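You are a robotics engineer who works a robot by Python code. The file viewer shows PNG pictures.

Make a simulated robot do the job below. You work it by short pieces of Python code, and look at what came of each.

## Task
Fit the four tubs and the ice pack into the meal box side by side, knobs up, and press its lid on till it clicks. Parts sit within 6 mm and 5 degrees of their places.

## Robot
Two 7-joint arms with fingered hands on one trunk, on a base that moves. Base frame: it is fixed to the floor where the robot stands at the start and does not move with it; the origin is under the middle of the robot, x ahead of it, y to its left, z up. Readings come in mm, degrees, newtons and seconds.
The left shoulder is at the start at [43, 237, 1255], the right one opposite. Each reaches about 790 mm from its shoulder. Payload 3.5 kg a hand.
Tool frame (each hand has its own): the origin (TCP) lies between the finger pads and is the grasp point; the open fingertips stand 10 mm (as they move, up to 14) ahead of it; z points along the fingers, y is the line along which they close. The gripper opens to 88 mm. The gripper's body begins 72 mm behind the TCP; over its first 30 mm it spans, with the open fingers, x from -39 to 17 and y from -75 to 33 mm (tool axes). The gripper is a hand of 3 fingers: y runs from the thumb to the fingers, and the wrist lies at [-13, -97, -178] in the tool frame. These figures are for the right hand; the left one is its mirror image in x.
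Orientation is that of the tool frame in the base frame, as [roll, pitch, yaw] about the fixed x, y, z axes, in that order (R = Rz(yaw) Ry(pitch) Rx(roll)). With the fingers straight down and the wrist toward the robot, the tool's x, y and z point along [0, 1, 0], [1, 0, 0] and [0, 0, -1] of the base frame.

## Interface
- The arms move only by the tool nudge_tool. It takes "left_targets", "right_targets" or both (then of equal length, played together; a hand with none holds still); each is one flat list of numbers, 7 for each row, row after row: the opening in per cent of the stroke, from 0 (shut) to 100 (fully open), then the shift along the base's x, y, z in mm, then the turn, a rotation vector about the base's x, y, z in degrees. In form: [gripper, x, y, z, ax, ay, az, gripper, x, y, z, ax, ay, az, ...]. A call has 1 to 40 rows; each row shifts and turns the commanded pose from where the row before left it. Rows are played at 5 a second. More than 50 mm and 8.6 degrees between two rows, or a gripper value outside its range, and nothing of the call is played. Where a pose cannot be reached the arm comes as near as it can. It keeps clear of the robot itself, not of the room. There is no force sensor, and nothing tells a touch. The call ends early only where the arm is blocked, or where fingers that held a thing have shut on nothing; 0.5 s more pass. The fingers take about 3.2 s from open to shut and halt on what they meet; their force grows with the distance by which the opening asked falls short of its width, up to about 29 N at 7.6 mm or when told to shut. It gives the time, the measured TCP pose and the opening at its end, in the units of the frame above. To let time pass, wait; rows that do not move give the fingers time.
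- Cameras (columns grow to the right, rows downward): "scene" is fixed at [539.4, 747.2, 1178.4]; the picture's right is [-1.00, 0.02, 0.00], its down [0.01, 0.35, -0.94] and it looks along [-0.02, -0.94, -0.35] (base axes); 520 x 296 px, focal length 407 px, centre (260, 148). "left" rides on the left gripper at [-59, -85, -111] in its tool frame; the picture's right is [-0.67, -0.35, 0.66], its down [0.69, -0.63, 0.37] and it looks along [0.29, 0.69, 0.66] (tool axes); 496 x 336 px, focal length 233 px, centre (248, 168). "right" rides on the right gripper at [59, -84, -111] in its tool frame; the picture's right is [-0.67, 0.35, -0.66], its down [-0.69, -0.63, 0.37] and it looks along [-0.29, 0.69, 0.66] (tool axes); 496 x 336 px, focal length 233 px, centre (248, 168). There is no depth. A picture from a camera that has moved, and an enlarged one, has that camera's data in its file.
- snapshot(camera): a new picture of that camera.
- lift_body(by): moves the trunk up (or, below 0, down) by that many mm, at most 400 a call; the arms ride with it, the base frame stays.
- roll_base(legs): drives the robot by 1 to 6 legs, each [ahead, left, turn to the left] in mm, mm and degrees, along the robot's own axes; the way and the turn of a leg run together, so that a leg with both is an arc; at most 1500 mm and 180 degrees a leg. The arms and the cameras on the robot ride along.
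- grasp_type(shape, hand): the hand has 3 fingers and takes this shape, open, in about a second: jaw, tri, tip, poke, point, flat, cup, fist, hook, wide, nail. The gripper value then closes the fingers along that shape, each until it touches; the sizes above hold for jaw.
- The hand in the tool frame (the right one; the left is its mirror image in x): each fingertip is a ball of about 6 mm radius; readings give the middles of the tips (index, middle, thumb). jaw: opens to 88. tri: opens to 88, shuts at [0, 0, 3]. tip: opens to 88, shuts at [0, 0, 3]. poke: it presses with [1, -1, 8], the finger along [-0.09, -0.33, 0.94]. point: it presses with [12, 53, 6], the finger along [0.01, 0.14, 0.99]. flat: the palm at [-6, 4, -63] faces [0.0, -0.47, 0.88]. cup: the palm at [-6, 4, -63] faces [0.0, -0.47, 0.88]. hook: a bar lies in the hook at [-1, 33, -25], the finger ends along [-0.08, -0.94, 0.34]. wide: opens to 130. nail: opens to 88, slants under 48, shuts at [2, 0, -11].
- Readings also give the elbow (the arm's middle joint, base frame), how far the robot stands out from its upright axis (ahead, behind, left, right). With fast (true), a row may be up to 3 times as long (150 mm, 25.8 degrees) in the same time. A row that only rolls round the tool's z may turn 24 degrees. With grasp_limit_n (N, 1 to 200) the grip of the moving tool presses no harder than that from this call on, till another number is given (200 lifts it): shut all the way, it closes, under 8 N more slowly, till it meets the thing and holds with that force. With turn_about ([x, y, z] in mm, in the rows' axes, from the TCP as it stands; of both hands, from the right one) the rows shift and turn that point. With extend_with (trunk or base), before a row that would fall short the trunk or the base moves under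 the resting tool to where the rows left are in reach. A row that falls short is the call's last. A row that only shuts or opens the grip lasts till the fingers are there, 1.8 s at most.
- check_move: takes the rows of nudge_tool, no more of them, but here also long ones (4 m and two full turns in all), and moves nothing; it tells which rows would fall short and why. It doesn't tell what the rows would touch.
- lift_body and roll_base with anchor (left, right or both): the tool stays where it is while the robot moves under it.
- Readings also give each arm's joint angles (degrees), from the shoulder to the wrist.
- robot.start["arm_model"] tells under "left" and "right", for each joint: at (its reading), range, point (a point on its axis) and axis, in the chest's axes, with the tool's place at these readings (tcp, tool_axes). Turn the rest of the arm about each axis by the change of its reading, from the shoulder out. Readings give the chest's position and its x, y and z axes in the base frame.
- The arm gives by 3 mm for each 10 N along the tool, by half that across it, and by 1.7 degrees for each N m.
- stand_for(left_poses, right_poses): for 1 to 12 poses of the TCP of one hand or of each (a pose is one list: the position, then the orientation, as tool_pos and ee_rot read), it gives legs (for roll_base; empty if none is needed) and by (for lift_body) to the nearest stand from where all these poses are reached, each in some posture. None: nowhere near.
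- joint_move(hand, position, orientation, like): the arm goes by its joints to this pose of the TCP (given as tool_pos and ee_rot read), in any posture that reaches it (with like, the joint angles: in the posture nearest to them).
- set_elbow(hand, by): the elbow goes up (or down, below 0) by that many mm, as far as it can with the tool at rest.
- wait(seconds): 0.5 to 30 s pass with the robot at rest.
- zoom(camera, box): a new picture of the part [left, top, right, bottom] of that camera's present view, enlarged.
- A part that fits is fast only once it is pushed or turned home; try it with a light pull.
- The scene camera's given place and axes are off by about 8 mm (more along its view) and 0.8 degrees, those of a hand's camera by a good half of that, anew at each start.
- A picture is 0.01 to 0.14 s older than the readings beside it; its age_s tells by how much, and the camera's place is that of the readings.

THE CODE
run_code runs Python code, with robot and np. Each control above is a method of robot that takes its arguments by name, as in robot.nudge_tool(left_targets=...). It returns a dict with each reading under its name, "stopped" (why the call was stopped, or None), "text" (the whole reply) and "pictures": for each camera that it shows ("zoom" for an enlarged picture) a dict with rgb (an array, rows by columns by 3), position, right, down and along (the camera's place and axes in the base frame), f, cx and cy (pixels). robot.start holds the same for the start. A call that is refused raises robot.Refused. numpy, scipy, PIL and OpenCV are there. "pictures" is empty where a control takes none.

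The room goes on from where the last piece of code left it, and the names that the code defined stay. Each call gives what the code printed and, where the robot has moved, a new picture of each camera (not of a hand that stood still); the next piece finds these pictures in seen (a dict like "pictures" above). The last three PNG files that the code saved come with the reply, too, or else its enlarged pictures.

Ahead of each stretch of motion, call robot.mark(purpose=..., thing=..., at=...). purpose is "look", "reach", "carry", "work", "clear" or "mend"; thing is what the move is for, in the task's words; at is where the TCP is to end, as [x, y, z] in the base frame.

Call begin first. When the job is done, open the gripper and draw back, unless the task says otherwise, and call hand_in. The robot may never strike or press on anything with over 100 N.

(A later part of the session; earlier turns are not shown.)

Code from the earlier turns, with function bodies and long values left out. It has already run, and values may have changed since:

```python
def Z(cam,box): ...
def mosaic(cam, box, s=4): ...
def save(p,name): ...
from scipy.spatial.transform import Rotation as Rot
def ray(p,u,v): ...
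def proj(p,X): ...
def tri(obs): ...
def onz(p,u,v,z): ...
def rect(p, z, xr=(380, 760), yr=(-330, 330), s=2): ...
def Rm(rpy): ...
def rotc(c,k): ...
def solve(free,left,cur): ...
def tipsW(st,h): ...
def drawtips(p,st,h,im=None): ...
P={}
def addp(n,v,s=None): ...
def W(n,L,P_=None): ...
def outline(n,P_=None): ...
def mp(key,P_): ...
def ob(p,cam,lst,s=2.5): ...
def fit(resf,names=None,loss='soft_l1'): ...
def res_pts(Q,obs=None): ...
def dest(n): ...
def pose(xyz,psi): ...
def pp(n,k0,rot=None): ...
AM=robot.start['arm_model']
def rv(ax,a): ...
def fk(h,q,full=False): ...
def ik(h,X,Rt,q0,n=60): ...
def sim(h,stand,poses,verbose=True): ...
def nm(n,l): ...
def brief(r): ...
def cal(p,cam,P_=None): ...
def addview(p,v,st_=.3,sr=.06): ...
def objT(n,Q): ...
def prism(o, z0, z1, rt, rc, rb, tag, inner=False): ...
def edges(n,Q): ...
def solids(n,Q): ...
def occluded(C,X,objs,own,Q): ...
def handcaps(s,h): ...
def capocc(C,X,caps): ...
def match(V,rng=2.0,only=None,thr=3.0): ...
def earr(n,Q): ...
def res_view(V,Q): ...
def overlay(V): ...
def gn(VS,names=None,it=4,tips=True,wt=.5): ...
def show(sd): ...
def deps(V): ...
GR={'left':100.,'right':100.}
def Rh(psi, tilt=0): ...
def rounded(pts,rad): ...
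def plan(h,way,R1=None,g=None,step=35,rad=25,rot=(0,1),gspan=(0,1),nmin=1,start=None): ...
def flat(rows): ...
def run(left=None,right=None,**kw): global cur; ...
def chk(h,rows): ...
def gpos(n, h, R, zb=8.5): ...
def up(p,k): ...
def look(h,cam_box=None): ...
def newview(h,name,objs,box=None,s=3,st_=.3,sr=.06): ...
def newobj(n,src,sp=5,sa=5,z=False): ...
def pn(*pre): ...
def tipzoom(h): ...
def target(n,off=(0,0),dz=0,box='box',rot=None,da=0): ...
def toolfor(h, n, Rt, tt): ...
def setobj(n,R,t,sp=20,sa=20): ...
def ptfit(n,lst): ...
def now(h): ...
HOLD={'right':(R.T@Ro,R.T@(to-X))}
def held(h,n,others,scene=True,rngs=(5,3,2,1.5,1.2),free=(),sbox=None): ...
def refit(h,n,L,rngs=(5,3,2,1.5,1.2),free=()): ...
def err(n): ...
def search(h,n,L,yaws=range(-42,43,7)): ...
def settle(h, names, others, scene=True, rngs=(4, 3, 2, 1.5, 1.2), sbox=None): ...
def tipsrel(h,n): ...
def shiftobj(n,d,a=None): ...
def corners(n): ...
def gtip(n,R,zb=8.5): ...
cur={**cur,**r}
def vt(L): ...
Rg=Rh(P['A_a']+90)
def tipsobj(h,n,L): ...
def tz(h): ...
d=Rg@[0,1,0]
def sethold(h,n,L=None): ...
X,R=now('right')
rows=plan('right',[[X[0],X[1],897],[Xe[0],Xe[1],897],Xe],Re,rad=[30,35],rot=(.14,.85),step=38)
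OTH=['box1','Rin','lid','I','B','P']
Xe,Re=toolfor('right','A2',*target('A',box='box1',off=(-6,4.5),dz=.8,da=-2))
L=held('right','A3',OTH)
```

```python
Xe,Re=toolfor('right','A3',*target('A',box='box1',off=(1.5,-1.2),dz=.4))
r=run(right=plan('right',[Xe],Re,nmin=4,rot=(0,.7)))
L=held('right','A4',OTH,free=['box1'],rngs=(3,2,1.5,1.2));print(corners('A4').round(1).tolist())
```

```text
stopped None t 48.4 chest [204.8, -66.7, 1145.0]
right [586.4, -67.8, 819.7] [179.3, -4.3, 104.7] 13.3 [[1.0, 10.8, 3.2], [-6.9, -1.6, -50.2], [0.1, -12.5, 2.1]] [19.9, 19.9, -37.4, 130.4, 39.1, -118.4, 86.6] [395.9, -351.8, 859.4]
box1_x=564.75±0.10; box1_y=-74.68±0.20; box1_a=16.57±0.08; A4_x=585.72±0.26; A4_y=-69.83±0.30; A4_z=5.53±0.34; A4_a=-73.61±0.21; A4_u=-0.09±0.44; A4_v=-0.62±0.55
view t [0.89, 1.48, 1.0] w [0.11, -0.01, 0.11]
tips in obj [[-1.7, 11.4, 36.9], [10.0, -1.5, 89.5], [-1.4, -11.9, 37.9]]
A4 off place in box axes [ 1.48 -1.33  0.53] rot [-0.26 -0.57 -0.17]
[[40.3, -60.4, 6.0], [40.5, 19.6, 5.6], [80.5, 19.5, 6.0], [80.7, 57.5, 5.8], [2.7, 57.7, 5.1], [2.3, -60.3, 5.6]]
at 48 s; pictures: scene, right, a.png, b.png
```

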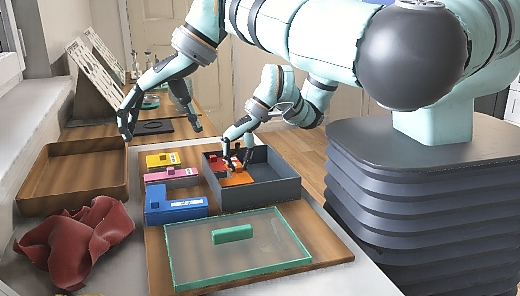

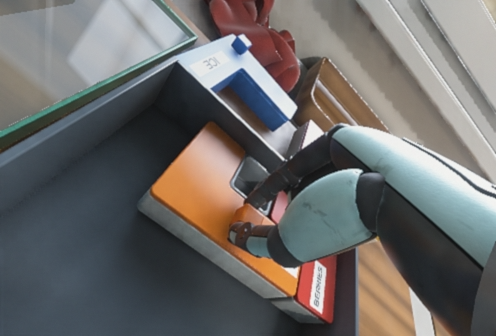

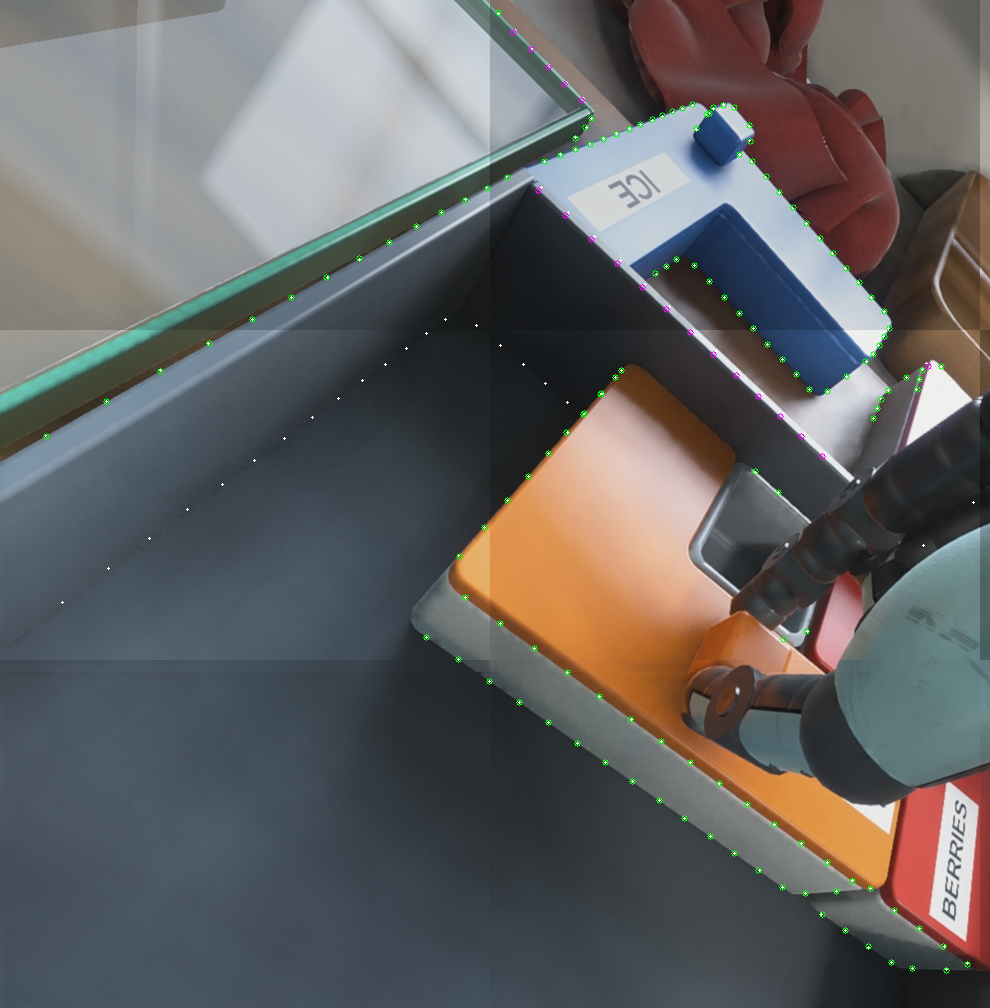

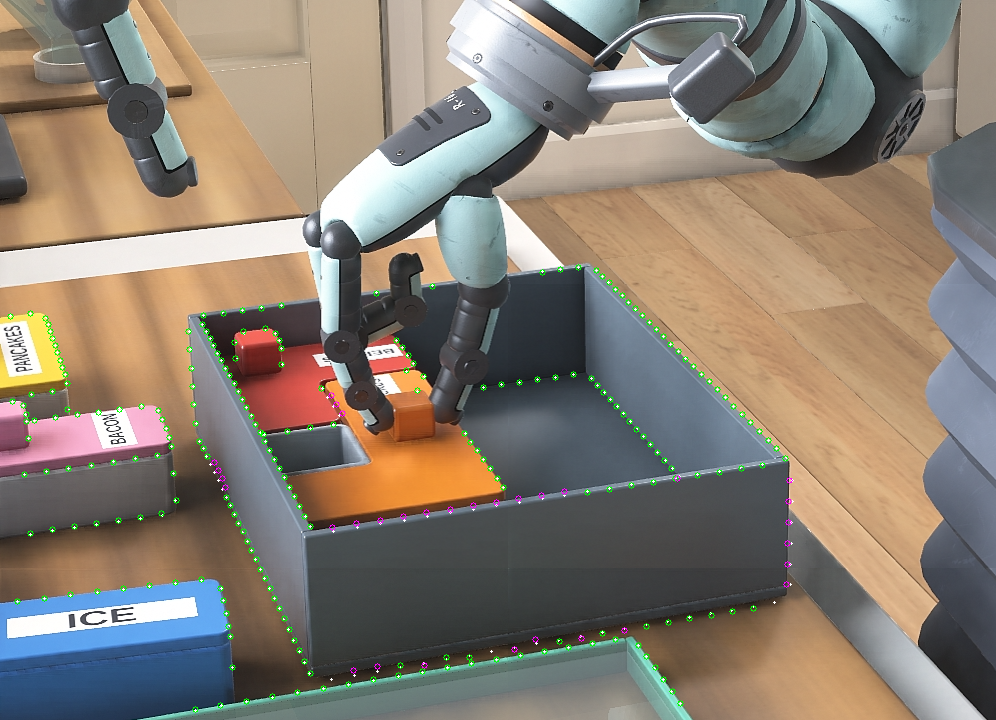

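```python
newobj('Ain','A4');addp('Ain_z',5.5,1)
X,R=now('right')
RgP=Rh(P['P_a']);XgP=gtip('P',RgP,8.5)
GRs=dict(GR);GR['right']=30
rr=plan('right',[X+[0,0,55],XgP+[0,0,58],XgP+[0,0,32]],RgP,g=34,rad=[30,22],rot=(.15,.9))
GR.update(GRs)
RgI=Rh(P['I_a']-90);Ro,to=objT('I',P);XgI=to+Ro@[-38,0,23]-RgI@[0,0,3];print(XgI)
XL,RL=now('left')
ll=plan('left',[XgI+[0,10,100],XgI+[0,0,42]],RgI,g=62,rad=50,rot=(0,.9));print(len(rr),len(ll))
chk('left',ll+[[62,0,0,-42,0,0,0]])
Rt,tt=target('I',box='box1',off=(-20.5,0));D=Rt@Ro.T;Xe=tt+D@(XgI-to);Re=D@RgI;print(Xe)
w=Rot.from_matrix(RgI@RL.T).as_rotvec()*180/np.pi
chk('left',[[62,*(XgI+[0,0,42]-XL),*w],[62,0,0,-42,0,0,0],[0,0,0,80,0,0,0],[0,*(Xe-XgI)[:2],0,0,0,95.5],[0,0,0,-75,0,0,0]])
```

```text
[702.95  60.17 800.72]
11 17
every row is in reach
left fingertips at the last pose, as now bent (base frame): [[707.0, 11.0, 801.0], [721.0, 12.0, 800.0], [693.0, 109.0, 802.0]]
[513.96 -45.97 805.72]
left hand would fall short: row 4, 5 (row 4: the arm would meet the other arm; short by 51.0 mm and 22.0 degrees; the last pose is in reach with the trunk moved by 50.0 mm; with extend_with the robot looks for a place from which the rows are in reach)
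left fingertips at the last pose, as now bent (base frame): [[562.0, -37.0, 806.0], [559.0, -24.0, 805.0], [466.0, -61.0, 807.0]]
at 48 s; pictures: scene
```

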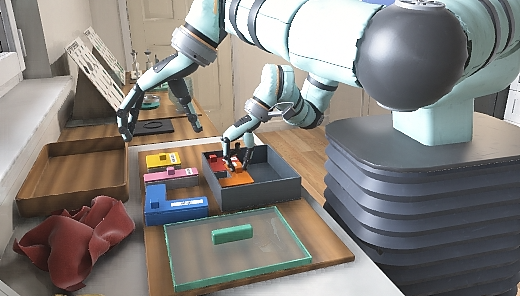

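```python
robot.mark(purpose='clear',thing='almonds tub',at=(XgP+[0,0,32]).round(1).tolist())
r=run(right=[[30,0,0,0,0,0,0]]+rr)
robot.mark(purpose='reach',thing='ice pack',at=XgI.round(1).tolist())
ll=plan('left',[XgI+[0,10,100],XgI+[0,0,42]],RgI,g=62,rad=50,rot=(0,.9))
r=run(left=ll)
L=settle('left',['I','Ain'],['box1','Rin','lid','B','P'],sbox=[125,110,336,240]);tipsobj('left','I',L);print([round(P[k],2) for k in pn(L[0]['p']['vid'])]);tz('left')
```

```text
stopped None t 52.6 chest [205.4, -65.4, 1144.9]
right [773.4, -171.3, 848.0] [-179.8, 0.2, 105.8] 27.4 [[-0.1, 19.2, 3.6], [-6.6, -3.5, -40.1], [-0.4, -21.7, 1.4]] [33.7, 28.9, -13.1, 104.7, 53.9, -103.1, 56.2] [481.1, -377.7, 911.8]
stopped None t 56.9 chest [205.7, -65.7, 1144.9]
left [703.8, 59.9, 845.0] [179.8, 0.2, 11.3] 53.1 [[-4.1, 33.5, 2.6], [8.6, 34.1, 2.8], [0.3, -33.7, 2.1]] [64.7, 30.9, -50.3, 75.9, 109.6, -79.3, -23.7] [449.0, 307.8, 1019.0]
I_x=740.30±0.15; I_y=67.31±0.18; I_a=11.09±0.14; Ain_x=585.64±0.15; Ain_y=-69.93±0.26; Ain_a=-73.68±0.26
I off place in box axes [228.74   6.05  -5.  ] rot [  0.     0.   -95.48]
Ain off place in box axes [ 1.37 -1.39  0.5 ] rot [ 0.    0.   -0.25]
tips in I [[-42.0, -32.9, 67.6], [-29.3, -33.5, 67.4], [-37.8, 34.3, 67.8]] view t [0.3  0.2  0.89]
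[0.3, 0.03, 0.2, -0.12, 0.89, 0.0]
at 57 s; pictures: scene, right, left, a.png, b.png, c.png
```

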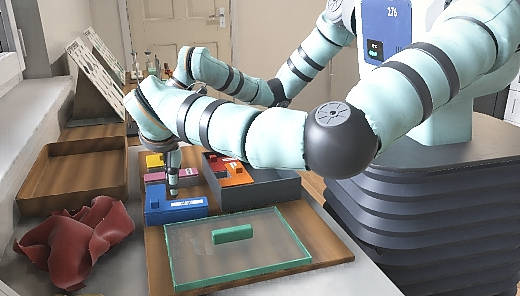

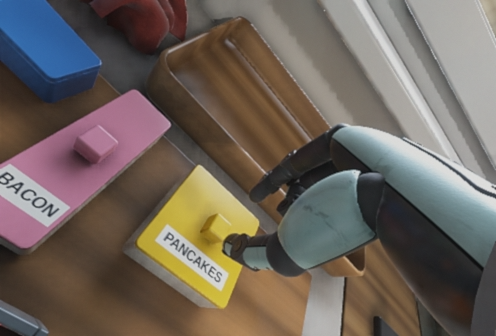

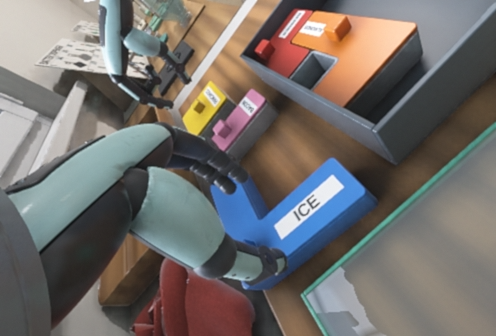

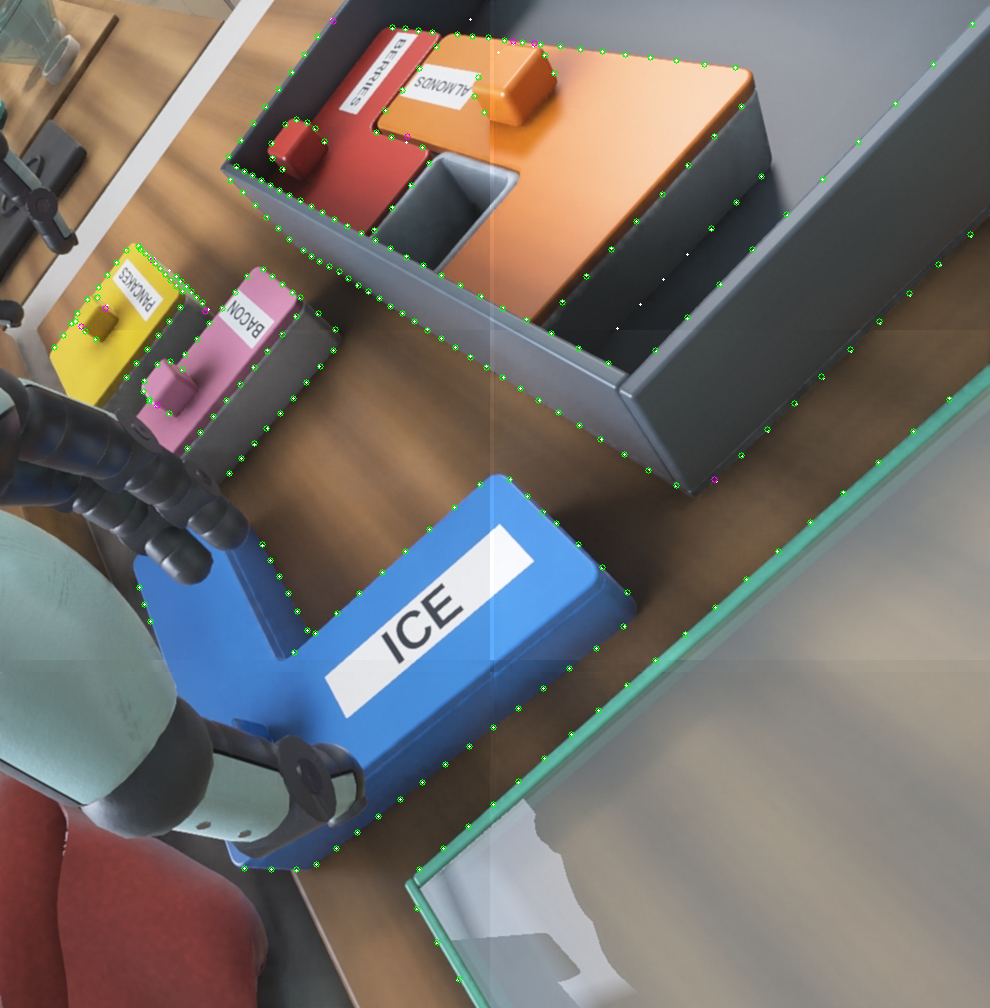

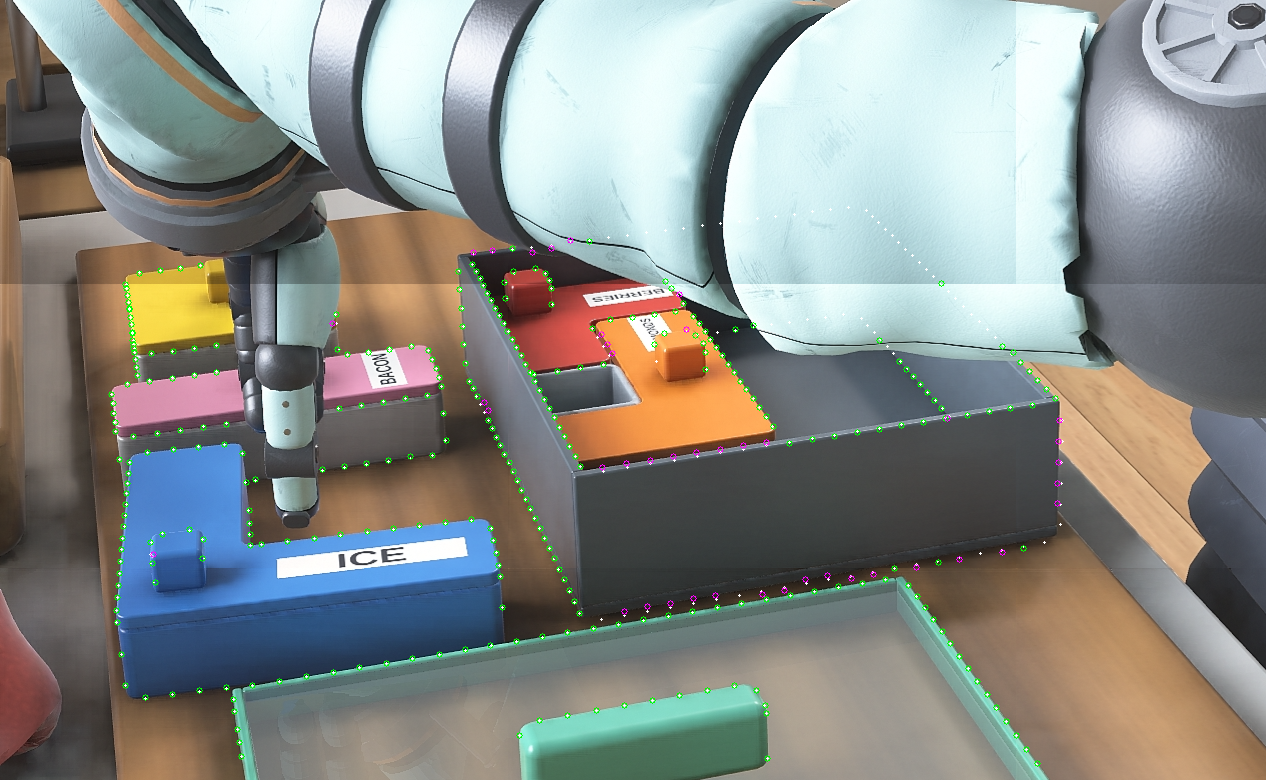

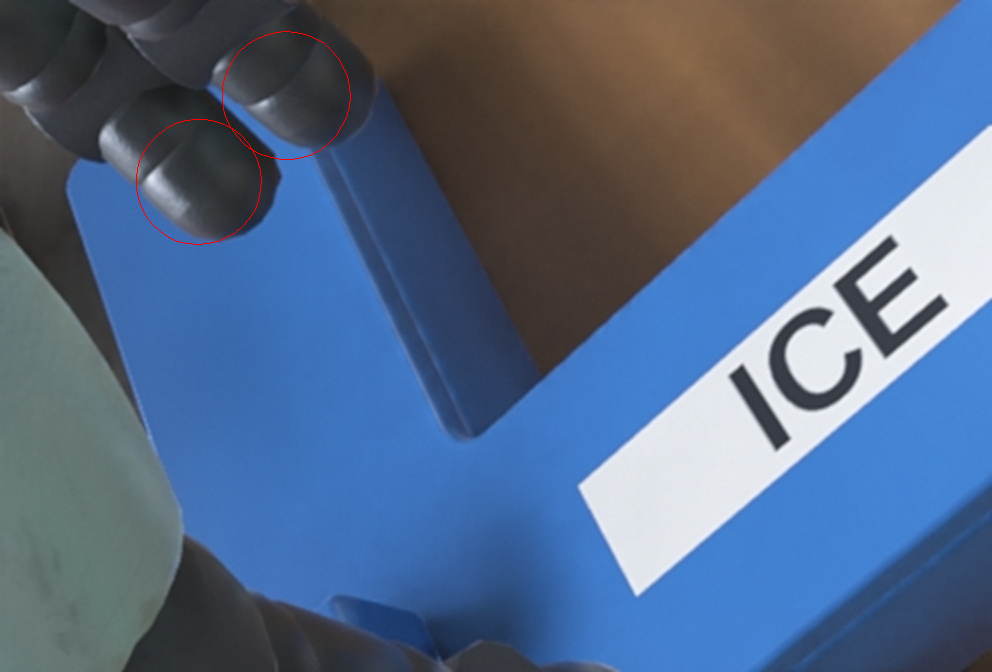

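```python
Ro,to=objT('I',P);RgI=Rh(P['I_a']-90);XgI=to+Ro@[-38,0,22.5]-RgI@[0,0,3]
Rt,tt=target('I',box='box1',off=(-20.5,0));D=Rt@Ro.T;Xe=tt+D@(XgI-to)
t=robot.check_move(left_targets=flat([[62,0,0,-44,0,0,0],[0,0,0,80,0,0,0],[0,*(Xe-XgI)[:2],0,0,0,95.5],[0,0,0,-75,0,0,0],[0,22,6,0,0,0,0]]))['text'];print(t)
r=run(left=plan('left',[XgI-vt(L)],RgI,g=58,step=16))
L=settle('left',['I'],['box1','Rin','Ain','lid','B','P'],scene=False);tipsobj('left','I',L)
```

```text
left hand would fall short: row 3, 4 (row 3: joint 7 at its end (1 is at the shoulder); short by 9.0 mm and 4.0 degrees; another posture of the arm reaches the last pose; with extend_with the robot looks for a place from which the rows are in reach)
left fingertips at the last pose, as now bent (base frame): [[568.0, -35.0, 803.0], [565.0, -22.0, 803.0], [503.0, -50.0, 804.0]]
stopped None t 58.1 chest [205.8, -65.8, 1144.9]
left [704.7, 60.4, 801.3] [-179.9, -0.3, 10.8] 50.9 [[-5.8, 30.8, 2.7], [8.9, 32.5, 2.1], [-0.5, -33.6, 1.8]] [61.6, 27.8, -50.7, 71.0, 106.2, -76.3, -29.9] [440.6, 296.8, 996.0]
I_x=740.26±0.31; I_y=67.33±0.37; I_a=11.12±0.34
I off place in box axes [228.71   6.08  -5.  ] rot [  0.     0.   -95.45]
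tips in I [[-43.6, -30.3, 24.0], [-28.9, -32.1, 24.7], [-37.9, 34.1, 25.0]] view t [-0.24  0.99  0.88]
at 58 s; pictures: scene, left, a.png
```

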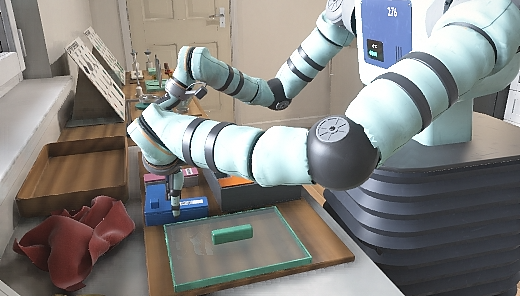

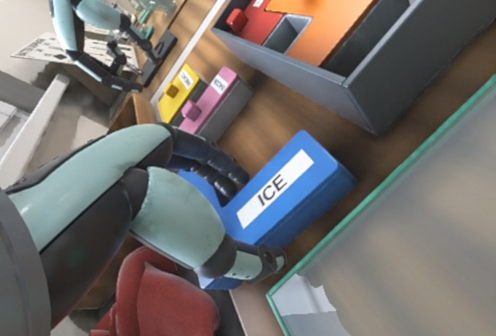

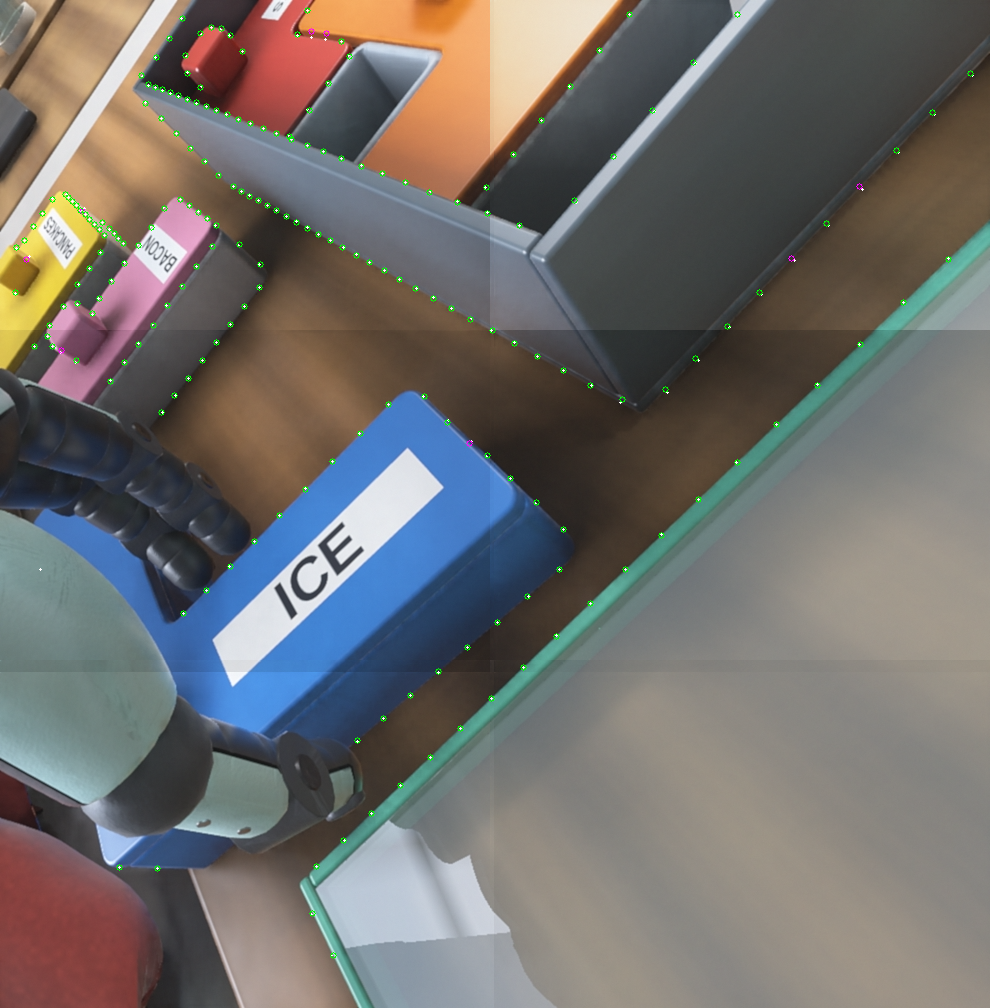

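```python
def chest(): return np.array(cur['chest position']),np.array(cur['chest axes']).T
def postures(h,X,R,n=60,dC=(0,0,0)):
    Cp,CR=chest();Cp=Cp+dC;rg=np.array(AM[h]['range']);out=[];rs=np.random.RandomState(0)
    for i in range(n):
        q0=np.clip(np.array(cur[h+'_joint angles'])+rs.randn(7)*[25,25,30,15,35,30,60]+[0,0,0,20,0,-20,60],rg[:,0]+3,rg[:,1]-3)
        q,e,s,pts=ik(h,CR.T@(X-Cp),CR.T@R,q0,100)
        if e<.5: out.append((CR@pts[3]+Cp,q,s))
    for el,q,s in sorted(out,key=lambda o:o[0][2])[::max(1,len(out)//14)]: print(np.round(el),np.round(q),round(s))
Re=D@RgI
postures('left',Xe,Re);print();postures('left',Xe+[0,0,60],Re)
X,R=now('left');d=Xe-X
for nm_,rows in {'low':[[0,0,0,62,0,0,0],[0,d[0],d[1],0,0,0,95.5],[0,0,0,-58,0,0,0]],
  'rot first':[[0,0,0,65,0,0,0],[0,d[0]*.3,d[1]*.6,0,0,0,95.5],[0,d[0]*.7,d[1]*.4,0,0,0,0],[0,0,0,-61,0,0,0]],
  'y first':[[0,0,0,65,0,0,0],[0,d[0]*.5,d[1],0,0,0,50],[0,d[0]*.5,0,0,0,0,45.5],[0,0,0,-61,0,0,0]],
  'x first':[[0,0,0,65,0,0,0],[0,d[0],0,0,0,0,95.5],[0,0,d[1],0,0,0,0],[0,0,0,-61,0,0,0]],
  'rot last':[[0,0,0,65,0,0,0],[0,d[0],d[1],0,0,0,40],[0,0,0,0,0,0,55.5],[0,0,0,-61,0,0,0]]}.items():
    print(nm_,robot.check_move(left_targets=flat(rows))['text'].split('\n')[0])
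```

```text
[260. 137. 847.] [  17.   -5.  -56.  116.   18. -133.  102.] 106
[225. 104. 848.] [   9.  -10.  -53.  116.    5. -124.   88.] 113
[220.  98. 849.] [   7.  -11.  -52.  115.    3. -122.   85.] 113
[291. 162. 853.] [  24.   -0.  -60.  116.   31. -141.  116.] 95
[305. 171. 857.] [  27.    1.  -61.  116.   36. -144.  121.] 89
[310. 175. 859.] [  28.    2.  -62.  116.   38. -145.  124.] 86
[187.  60. 862.] [  -2.  -18.  -50.  115.  -10. -111.   71.] 111
[327. 185. 866.] [  32.    4.  -64.  116.   44. -147.  131.] 78
[174.  42. 870.] [  -6.  -21.  -49.  115.  -15. -106.   65.] 107
[345. 195. 876.] [  36.    6.  -66.  116.   51. -150.  138.] 68
[369. 206. 891.] [  41.    8.  -70.  117.   59. -152.  147.] 56
[393. 215. 909.] [  47.   10.  -73.  117.   66. -153.  154.] 47
[412. 220. 926.] [  52.   12.  -76.  117.   70. -152.  159.] 43
[444. 224. 961.] [  61.   14.  -82.  117.   76. -147.  166.] 44
[464. 222. 987.] [  67.   14.  -87.  117.   78. -142.  169.] 49
[470. 221. 997.] [  69.   14.  -88.  117.   78. -140.  170.] 51
[470. 221. 997.] [  69.   14.  -88.  117.   78. -140.  170.] 51
[470. 221. 997.] [  69.   14.  -88.  117.   78. -140.  170.] 51
[ 488.  213. 1030.] [  77.   14.  -93.  117.  162.  133. -105.] 98

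[268.  99. 857.] [  18.  -12.  -53.  121.   24. -149.  103.] 104
[274. 104. 857.] [  19.  -11.  -53.  121.   27. -151.  106.] 101
[258.  89. 858.] [  15.  -14.  -52.  121.   18. -144.   97.] 108
[289. 117. 858.] [  23.   -9.  -54.  121.   37. -157.  116.] 91
[249.  81. 859.] [  13.  -16.  -52.  121.   14. -141.   93.] 111
[249.  81. 859.] [  13.  -16.  -52.  121.   14. -141.   92.] 111
[293. 120. 859.] [  23.   -8.  -55.  121.   39. -159.  118.] 89
[296. 124. 860.] [  24.   -8.  -55.  121.   42. -161.  121.] 85
[297. 124. 860.] [  24.   -8.  -55.  121.   42. -161.  122.] 84
[299. 126. 860.] [  25.   -7.  -55.  121.   44. -162.  123.] 83
[299. 126. 860.] [  25.   -7.  -55.  121.   44. -162.  123.] 83
[299. 126. 860.] [  25.   -7.  -55.  121.   44. -162.  123.] 83
[299. 126. 860.] [  25.   -7.  -55.  121.   44. -162.  123.] 83
[299. 126. 860.] [  25.   -7.  -55.  121.   44. -162.  123.] 83
[299. 126. 860.] [  25.   -7.  -55.  121.   44. -162.  123.] 83
[228.  60. 864.] [   8.  -19.  -51.  121.    4. -133.   82.] 115
[226.  57. 865.] [   7.  -20.  -51.  121.    3. -132.   81.] 115
[224.  55. 865.] [   7.  -20.  -51.  121.    2. -131.   80.] 115
[219.  50. 867.] [   5.  -21.  -51.  121.   -0. -129.   77.] 115
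[219.  50. 867.] [   5.  -21.  -51.  121.   -0. -129.   77.] 115
[ 500.  213. 1061.] [  82.   16.  -86.  123.  162.  144. -113.] 99
[ 500.  213. 1061.] [  82.   16.  -86.  123.  162.  144. -113.] 99
low left hand would fall short: row 2 (row 2: joint 7 at its end (1 is at the shoulder); short by 8.0 mm and 3.0 degrees; another posture of the arm reaches the last pose; with extend_with the robot looks for a place from which the rows are in reach)
rot first left hand would fall short: row 3, 4 (row 3: joint 7 at its end (1 is at the shoulder); short by 21.0 mm and 0.0 degrees; another posture of the arm reaches the last pose; with extend_with the robot looks for a place from which the rows are in reach)
y first left hand would fall short: row 3 (row 3: joint 6, 7 at its end (1 is at the shoulder); short by 9.0 mm and 4.0 degrees; another posture of the arm reaches the last pose; with extend_with the robot looks for a place from which the rows are in reach)
x first left hand would fall short: row 3 (row 3: the arm would meet the robot's body; short by 17.0 mm and 0.0 degrees; another posture of the arm reaches the last pose; with extend_with the robot looks for a place from which the rows are in reach)
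rot last left hand would fall short: row 3 (row 3: joint 6, 7 at its end (1 is at the shoulder); short by 1.0 mm and 6.0 degrees; another posture of the arm reaches the last pose; with extend_with the robot looks for a place from which the rows are in reach)
at 58 s; pictures: scene
```

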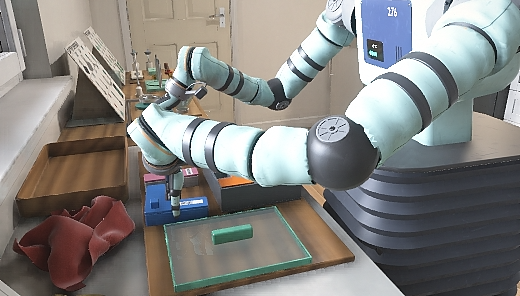

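```python
def chest_at(dz):
    f=dz/100;Cp=np.array(cur['chest position'])+f*np.array([-26.3,-4.5,102.9]);CR=np.array(cur['chest axes']).T@rv([0,1,0],np.radians(-5.45*f));return Cp,CR
def postures(h,X,R,dz,n=50,k=7):
    Cp,CR=chest_at(dz);rg=np.array(AM[h]['range']);out=[];rs=np.random.RandomState(0)
    for i in range(n):
        q0=np.clip(np.array([45,20,-55,110,60,-110,70])+rs.randn(7)*[25,25,25,15,35,25,60],rg[:,0]+3,rg[:,1]-3)
        q,e,s,pts=ik(h,CR.T@(X-Cp),CR.T@R,q0,100)
        if e<.5 and q[5]<0: out.append((CR@pts[3]+Cp,q,s))
    for el,q,s in sorted(out,key=lambda o:o[1][0])[::max(1,len(out)//k)]: print('  ',np.round(el),np.round(q),round(s))
Xl=np.array([P['box1_x'],P['box1_y'],845.])
for dz in (60,100):
    print('dz',dz,'ice hover');postures('left',Xe+[0,0,60],Re,dz)
    print('ice put');postures('left',Xe,Re,dz,k=4)
    print('lid hover');postures('left',Xl+[0,0,25],Re,dz,k=5)
    print('P pick');postures('right',XgP,RgP,dz,k=3)
```

```text
dz 60 ice hover
   [174.  44. 932.] [  -6.  -21.  -47.  112.  -13. -106.   66.] 108
   [198.  76. 919.] [   2.  -15.  -49.  113.   -3. -115.   77.] 113
   [235. 119. 912.] [  11.   -8.  -53.  113.   12. -126.   93.] 111
   [247. 130. 913.] [  14.   -6.  -54.  113.   16. -129.   98.] 108
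   [277. 156. 918.] [  21.   -1.  -58.  114.   27. -136.  110.] 99
   [327. 190. 938.] [  32.    5.  -64.  114.   45. -144.  130.] 77
   [400. 221. 995.] [  50.   12.  -76.  114.   66. -145.  153.] 52
ice put
   [153.  40. 934.] [-11. -21. -43. 104. -21. -88.  61.] 97
   [218. 131. 908.] [   8.   -5.  -54.  105.    3. -110.   90.] 114
   [251. 161. 911.] [  16.    0.  -59.  106.   14. -117.  102.] 110
   [319. 204. 936.] [  31.    8.  -69.  106.   34. -126.  125.] 93
   [ 450.  215. 1055.] [  66.   13.  -97.  106.   63. -120.  160.] 72
lid hover
   [249.  57. 934.] [  12.  -21.  -44.  100.   -2. -113.   79.] 116
   [271.  83. 931.] [  18.  -16.  -47.  100.    8. -119.   88.] 115
   [293. 106. 932.] [  23.  -12.  -50.  101.   17. -125.   97.] 112
   [344. 149. 949.] [  35.   -3.  -58.  101.   37. -133.  117.] 96
   [ 419.  190. 1010.] [  54.    6.  -72.  102.   61. -134.  141.] 70
P pick
   [ 417. -301.  934.] [ 25.   9.  -0.  89.  32. -84.  28.] 104
   [ 449. -374.  964.] [ 28.  27. -20.  89.  41. -79.  46.] 98
   [ 480. -414. 1008.] [ 35.  39. -37.  90.  46. -72.  59.] 88
   [ 553. -424. 1135.] [ 64.  55. -86.  91.  48. -51.  89.] 65
dz 100 ice hover
   [158.  41. 974.] [-10. -21. -44. 106. -18. -94.  62.] 102
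   [187.  88. 957.] [  -0.  -13.  -48.  106.   -5. -105.   76.] 111
   [224. 131. 953.] [   9.   -5.  -53.  106.    8. -115.   92.] 113
   [245. 151. 955.] [  14.   -2.  -56.  107.   15. -119.  100.] 109
   [268. 170. 961.] [  19.    1.  -60.  107.   22. -123.  108.] 104
   [319. 202. 984.] [  31.    7.  -68.  107.   38. -129.  125.] 89
   [ 395.  225. 1045.] [  50.   13.  -82.  108.   56. -129.  147.] 71
   [ 484.  168. 1203.] [  87.    8. -111.  107.   72. -102.  170.] 82
ice put
   [149.  41. 975.] [-12. -21. -40.  96. -25. -79.  61.] 90
   [217. 142. 950.] [   8.   -3.  -55.   97.    2. -101.   92.] 113
   [254. 173. 957.] [  17.    2.  -62.   97.   12. -108.  104.] 112
   [316. 208. 983.] [  31.    9.  -74.   98.   29. -114.  124.] 100
   [ 418.  213. 1068.] [  57.   11.  -96.   98.   52. -112.  151.] 83
lid hover
   [232.  56. 975.] [   8.  -21.  -42.   93.   -8. -101.   75.] 112
   [267.  99. 970.] [  17.  -13.  -48.   94.    7. -110.   90.] 115
   [292. 124. 974.] [  23.   -8.  -53.   94.   16. -115.   99.] 113
   [325. 151. 987.] [  31.   -3.  -59.   94.   28. -120.  111.] 106
   [ 398.  189. 1042.] [  50.    6.  -75.   95.   50. -121.  134.] 86
P pick
   [ 408. -292.  977.] [ 24.   7.   0.  79.  27. -73.  22.] 99
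   [ 441. -366. 1006.] [ 27.  25. -23.  79.  37. -68.  42.] 89
   [ 475. -401. 1048.] [ 35.  37. -42.  80.  42. -61.  57.] 79
   [ 548. -401. 1162.] [ 63.  48. -92.  80.  43. -43.  90.] 58
at 58 s; pictures: none, as the robot has not moved
```

```python
r=run(left=[[50,.2,-1.1,-1.3,0,0,0],[0,0,0,0,0,0,0]],grasp_limit_n=14)
sethold('left','I')
if 33<r['left_finger_gap']<40:
    robot.mark(purpose='carry',thing='ice pack',at=Xe.round(1).tolist())
    r=robot.lift_body(by=75);cur={**cur,**r};print(r['text'])
OTH=['box1','Rin','Ain','lid','B','P']
L=held('left','I1',OTH,sbox=[125,110,336,240]);search('left','I1',L,[0]);tz('left')
```

```text
stopped None t 59.8 chest [205.8, -65.7, 1144.9]
left [702.5, 60.3, 800.1] [-179.9, -0.4, 10.8] 32.8 [[-4.4, 19.4, 2.9], [8.5, 21.0, 2.8], [-0.1, -25.8, 1.3]] [61.5, 27.6, -50.8, 70.9, 106.0, -76.1, -30.0] [440.6, 296.8, 996.0]
I1_x=740.12±0.18; I1_y=68.68±0.33; I1_z=0.03±0.40; I1_a=10.57±0.21; I1_u=0.10±0.34; I1_v=-0.09±0.30
view t [-0.81, 0.81, 1.21] w [-0.06, -0.05, -0.04]
tips in obj [[-42.1, -22.0, 21.4], [-29.2, -23.5, 21.5], [-38.0, 23.2, 23.0]]
I1 off place in box axes [228.96   7.41  -4.97] rot [  0.15  -0.02 -96.  ]
score 61
I1_x=740.12±0.18; I1_y=68.68±0.33; I1_z=0.04±0.40; I1_a=10.57±0.21; I1_u=0.10±0.34; I1_v=-0.09±0.30
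view t [-0.81, 0.81, 1.21] w [-0.06, -0.05, -0.04]
tips in obj [[-42.1, -22.0, 21.4], [-29.2, -23.5, 21.5], [-38.0, 23.2, 23.0]]
I1 off place in box axes [228.96   7.42  -4.96] rot [  0.15  -0.02 -96.  ]
at 60 s; pictures: scene, left, a.png, b.png, c.png
```

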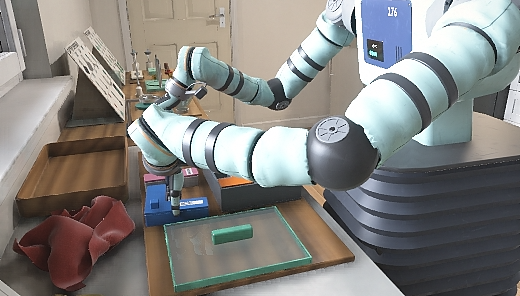

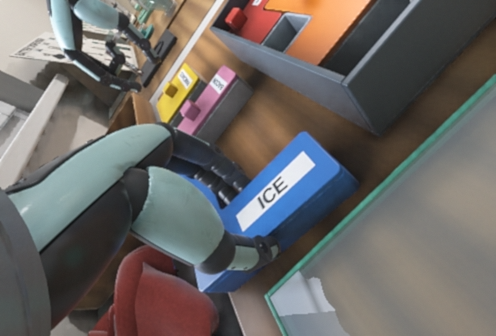

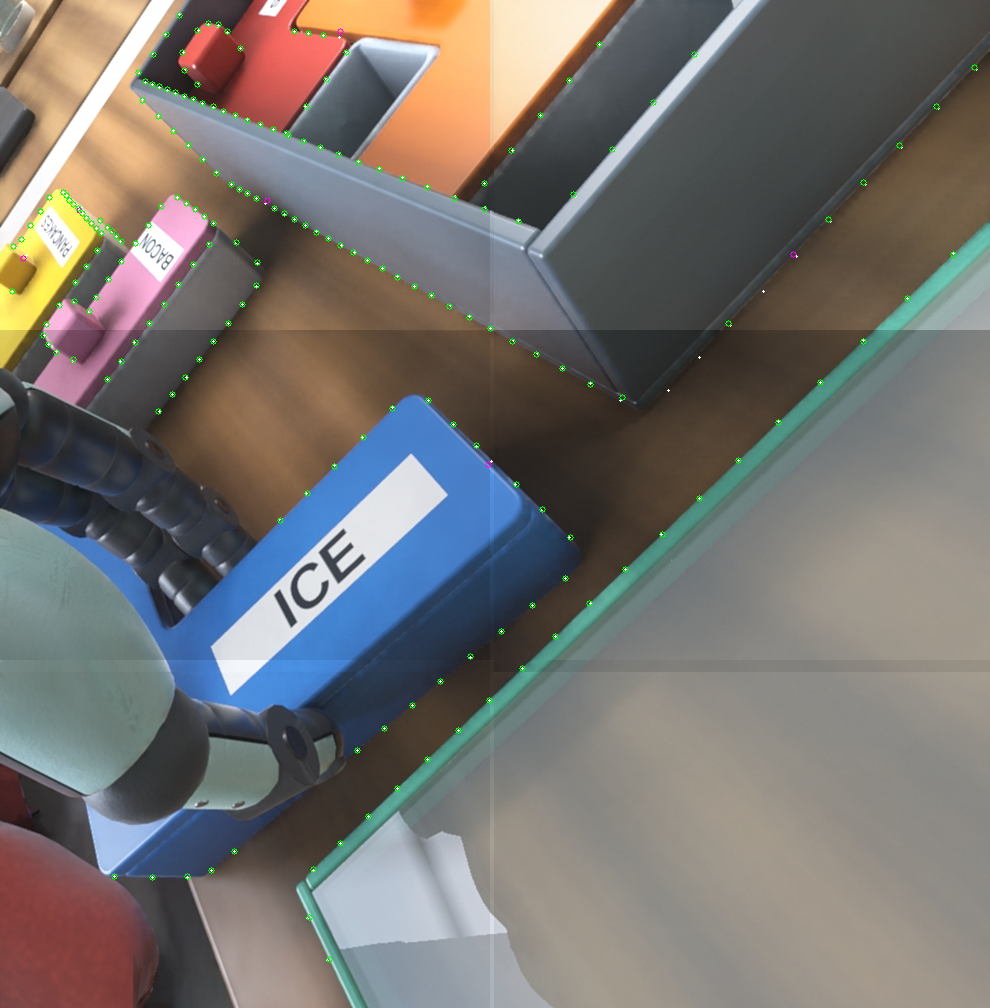

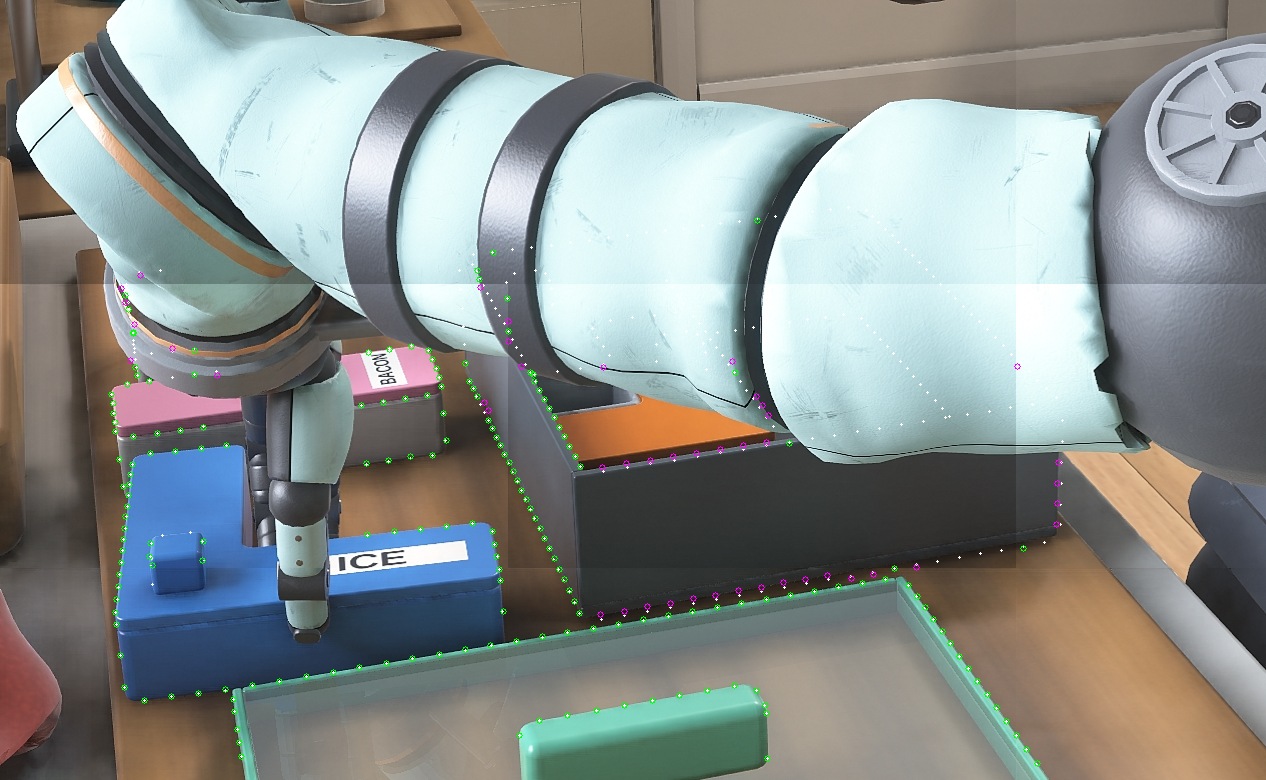

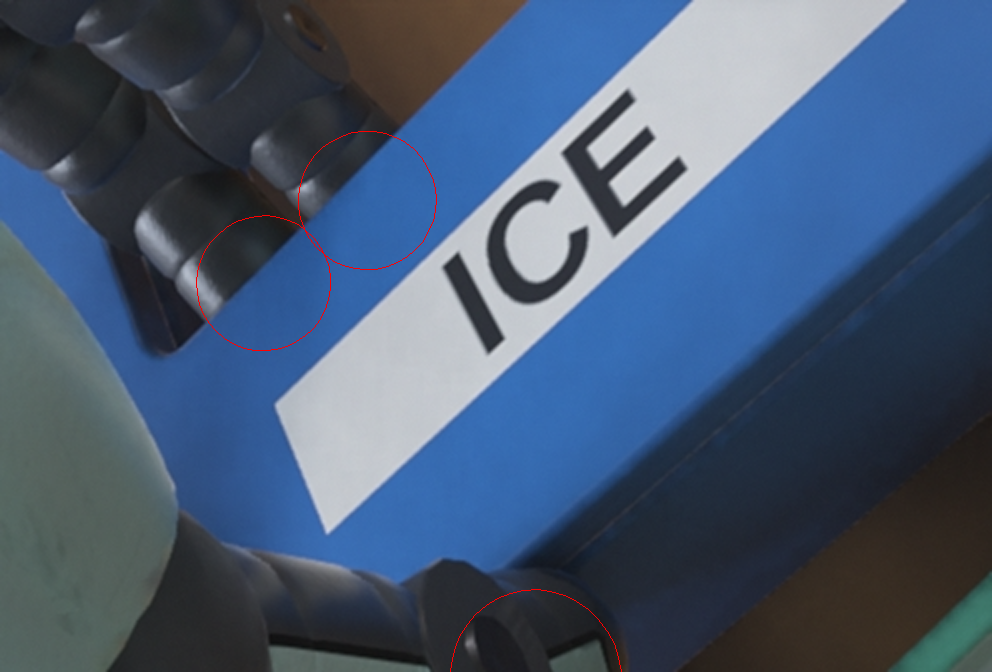

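```python
robot.mark(purpose='carry',thing='ice pack',at=Xe.round(1).tolist())
r=robot.lift_body(by=75);cur={**cur,**r};print(r['text'])
L=held('left','I2',OTH,sbox=[125,100,336,240]);search('left','I2',L,[-7,0,7])
X,R=now('left');Xe,Re=toolfor('left','I2',*target('I',box='box1',off=(-20.5,0),dz=56));print(Xe,Rot.from_matrix(Re).as_euler('xyz',degrees=True))
rows=plan('left',[(X+Xe)/2+[0,0,14],Xe+[0,0,10],Xe],Re,rad=[60,9],rot=(0,.93));print(len(rows));chk('left',rows+[[0,0,0,-56,0,0,0]])
```

```text
clock: 61.3
left_tool_pos: [703.0, 58.5, 873.5]
left_ee_rot: [-179.9, -0.3, 10.8]
left_finger_gap: 31.4
left_shape: jaw
left_fingertips: [[-6.0, 20.0, 2.9], [9.6, 19.5, 4.6], [-0.1, -25.8, 1.3]]
left_joint angles: [57.2, 19.9, -43.2, 60.1, 103.5, -82.1, -35.2]
left_elbow: [425.8, 261.3, 1064.8]
right_tool_pos: [773.0, -170.7, 923.7]
right_ee_rot: [-179.6, 0.1, 105.8]
right_finger_gap: 27.4
right_shape: tip
right_fingertips: [[-0.1, 19.2, 3.6], [-6.6, -3.5, -40.1], [-0.4, -21.7, 1.4]]
right_joint angles: [33.1, 27.9, -15.4, 97.9, 52.4, -98.4, 53.3]
right_elbow: [467.9, -374.7, 999.3]
trunk travel left (down, up): [-296.0, 158.0]
robot x, y, heading: [188.3, -68.6, 11.8]
stands out: [603.0, 257.0, 353.0, 428.0]
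chest position: [180.9, -72.6, 1220.0]
chest axes: [[0.976, 0.2062, -0.0704], [-0.2067, 0.9784, 0.0006], [0.069, 0.014, 0.9975]]
I2_x=735.52±0.16; I2_y=68.01±0.29; I2_z=67.74±0.27; I2_a=9.90±0.21; I2_u=-0.04±0.26; I2_v=7.31±0.24
view t [-1.13, 0.47, 0.11] w [0.07, -0.01, 0.02]
tips in obj [[-42.5, -23.4, 23.1], [-26.8, -22.6, 23.4], [-37.5, 22.6, 24.4]]
I2 off place in box axes [224.36   8.08  62.74] rot [ -4.39   7.   -96.52]
score 79
I2_x=735.52±0.16; I2_y=68.01±0.29; I2_z=67.74±0.27; I2_a=9.90±0.21; I2_u=-0.04±0.26; I2_v=7.32±0.24
view t [-1.13, 0.47, 0.11] w [0.07, -0.01, 0.02]
tips in obj [[-42.5, -23.4, 23.1], [-26.8, -22.6, 23.4], [-37.5, 22.6, 24.4]]
I2 off place in box axes [224.36   8.08  62.74] rot [ -4.39   7.   -96.52]
[516.81 -44.31 862.02] [178.76  -7.49 107.56]
18
every row is in reach
left fingertips at the last pose, as now bent (base frame): [[537.0, -44.0, 804.0], [532.0, -29.0, 805.0], [491.0, -52.0, 805.0]]
at 61 s; pictures: scene, right, left, a.png, b.png
```

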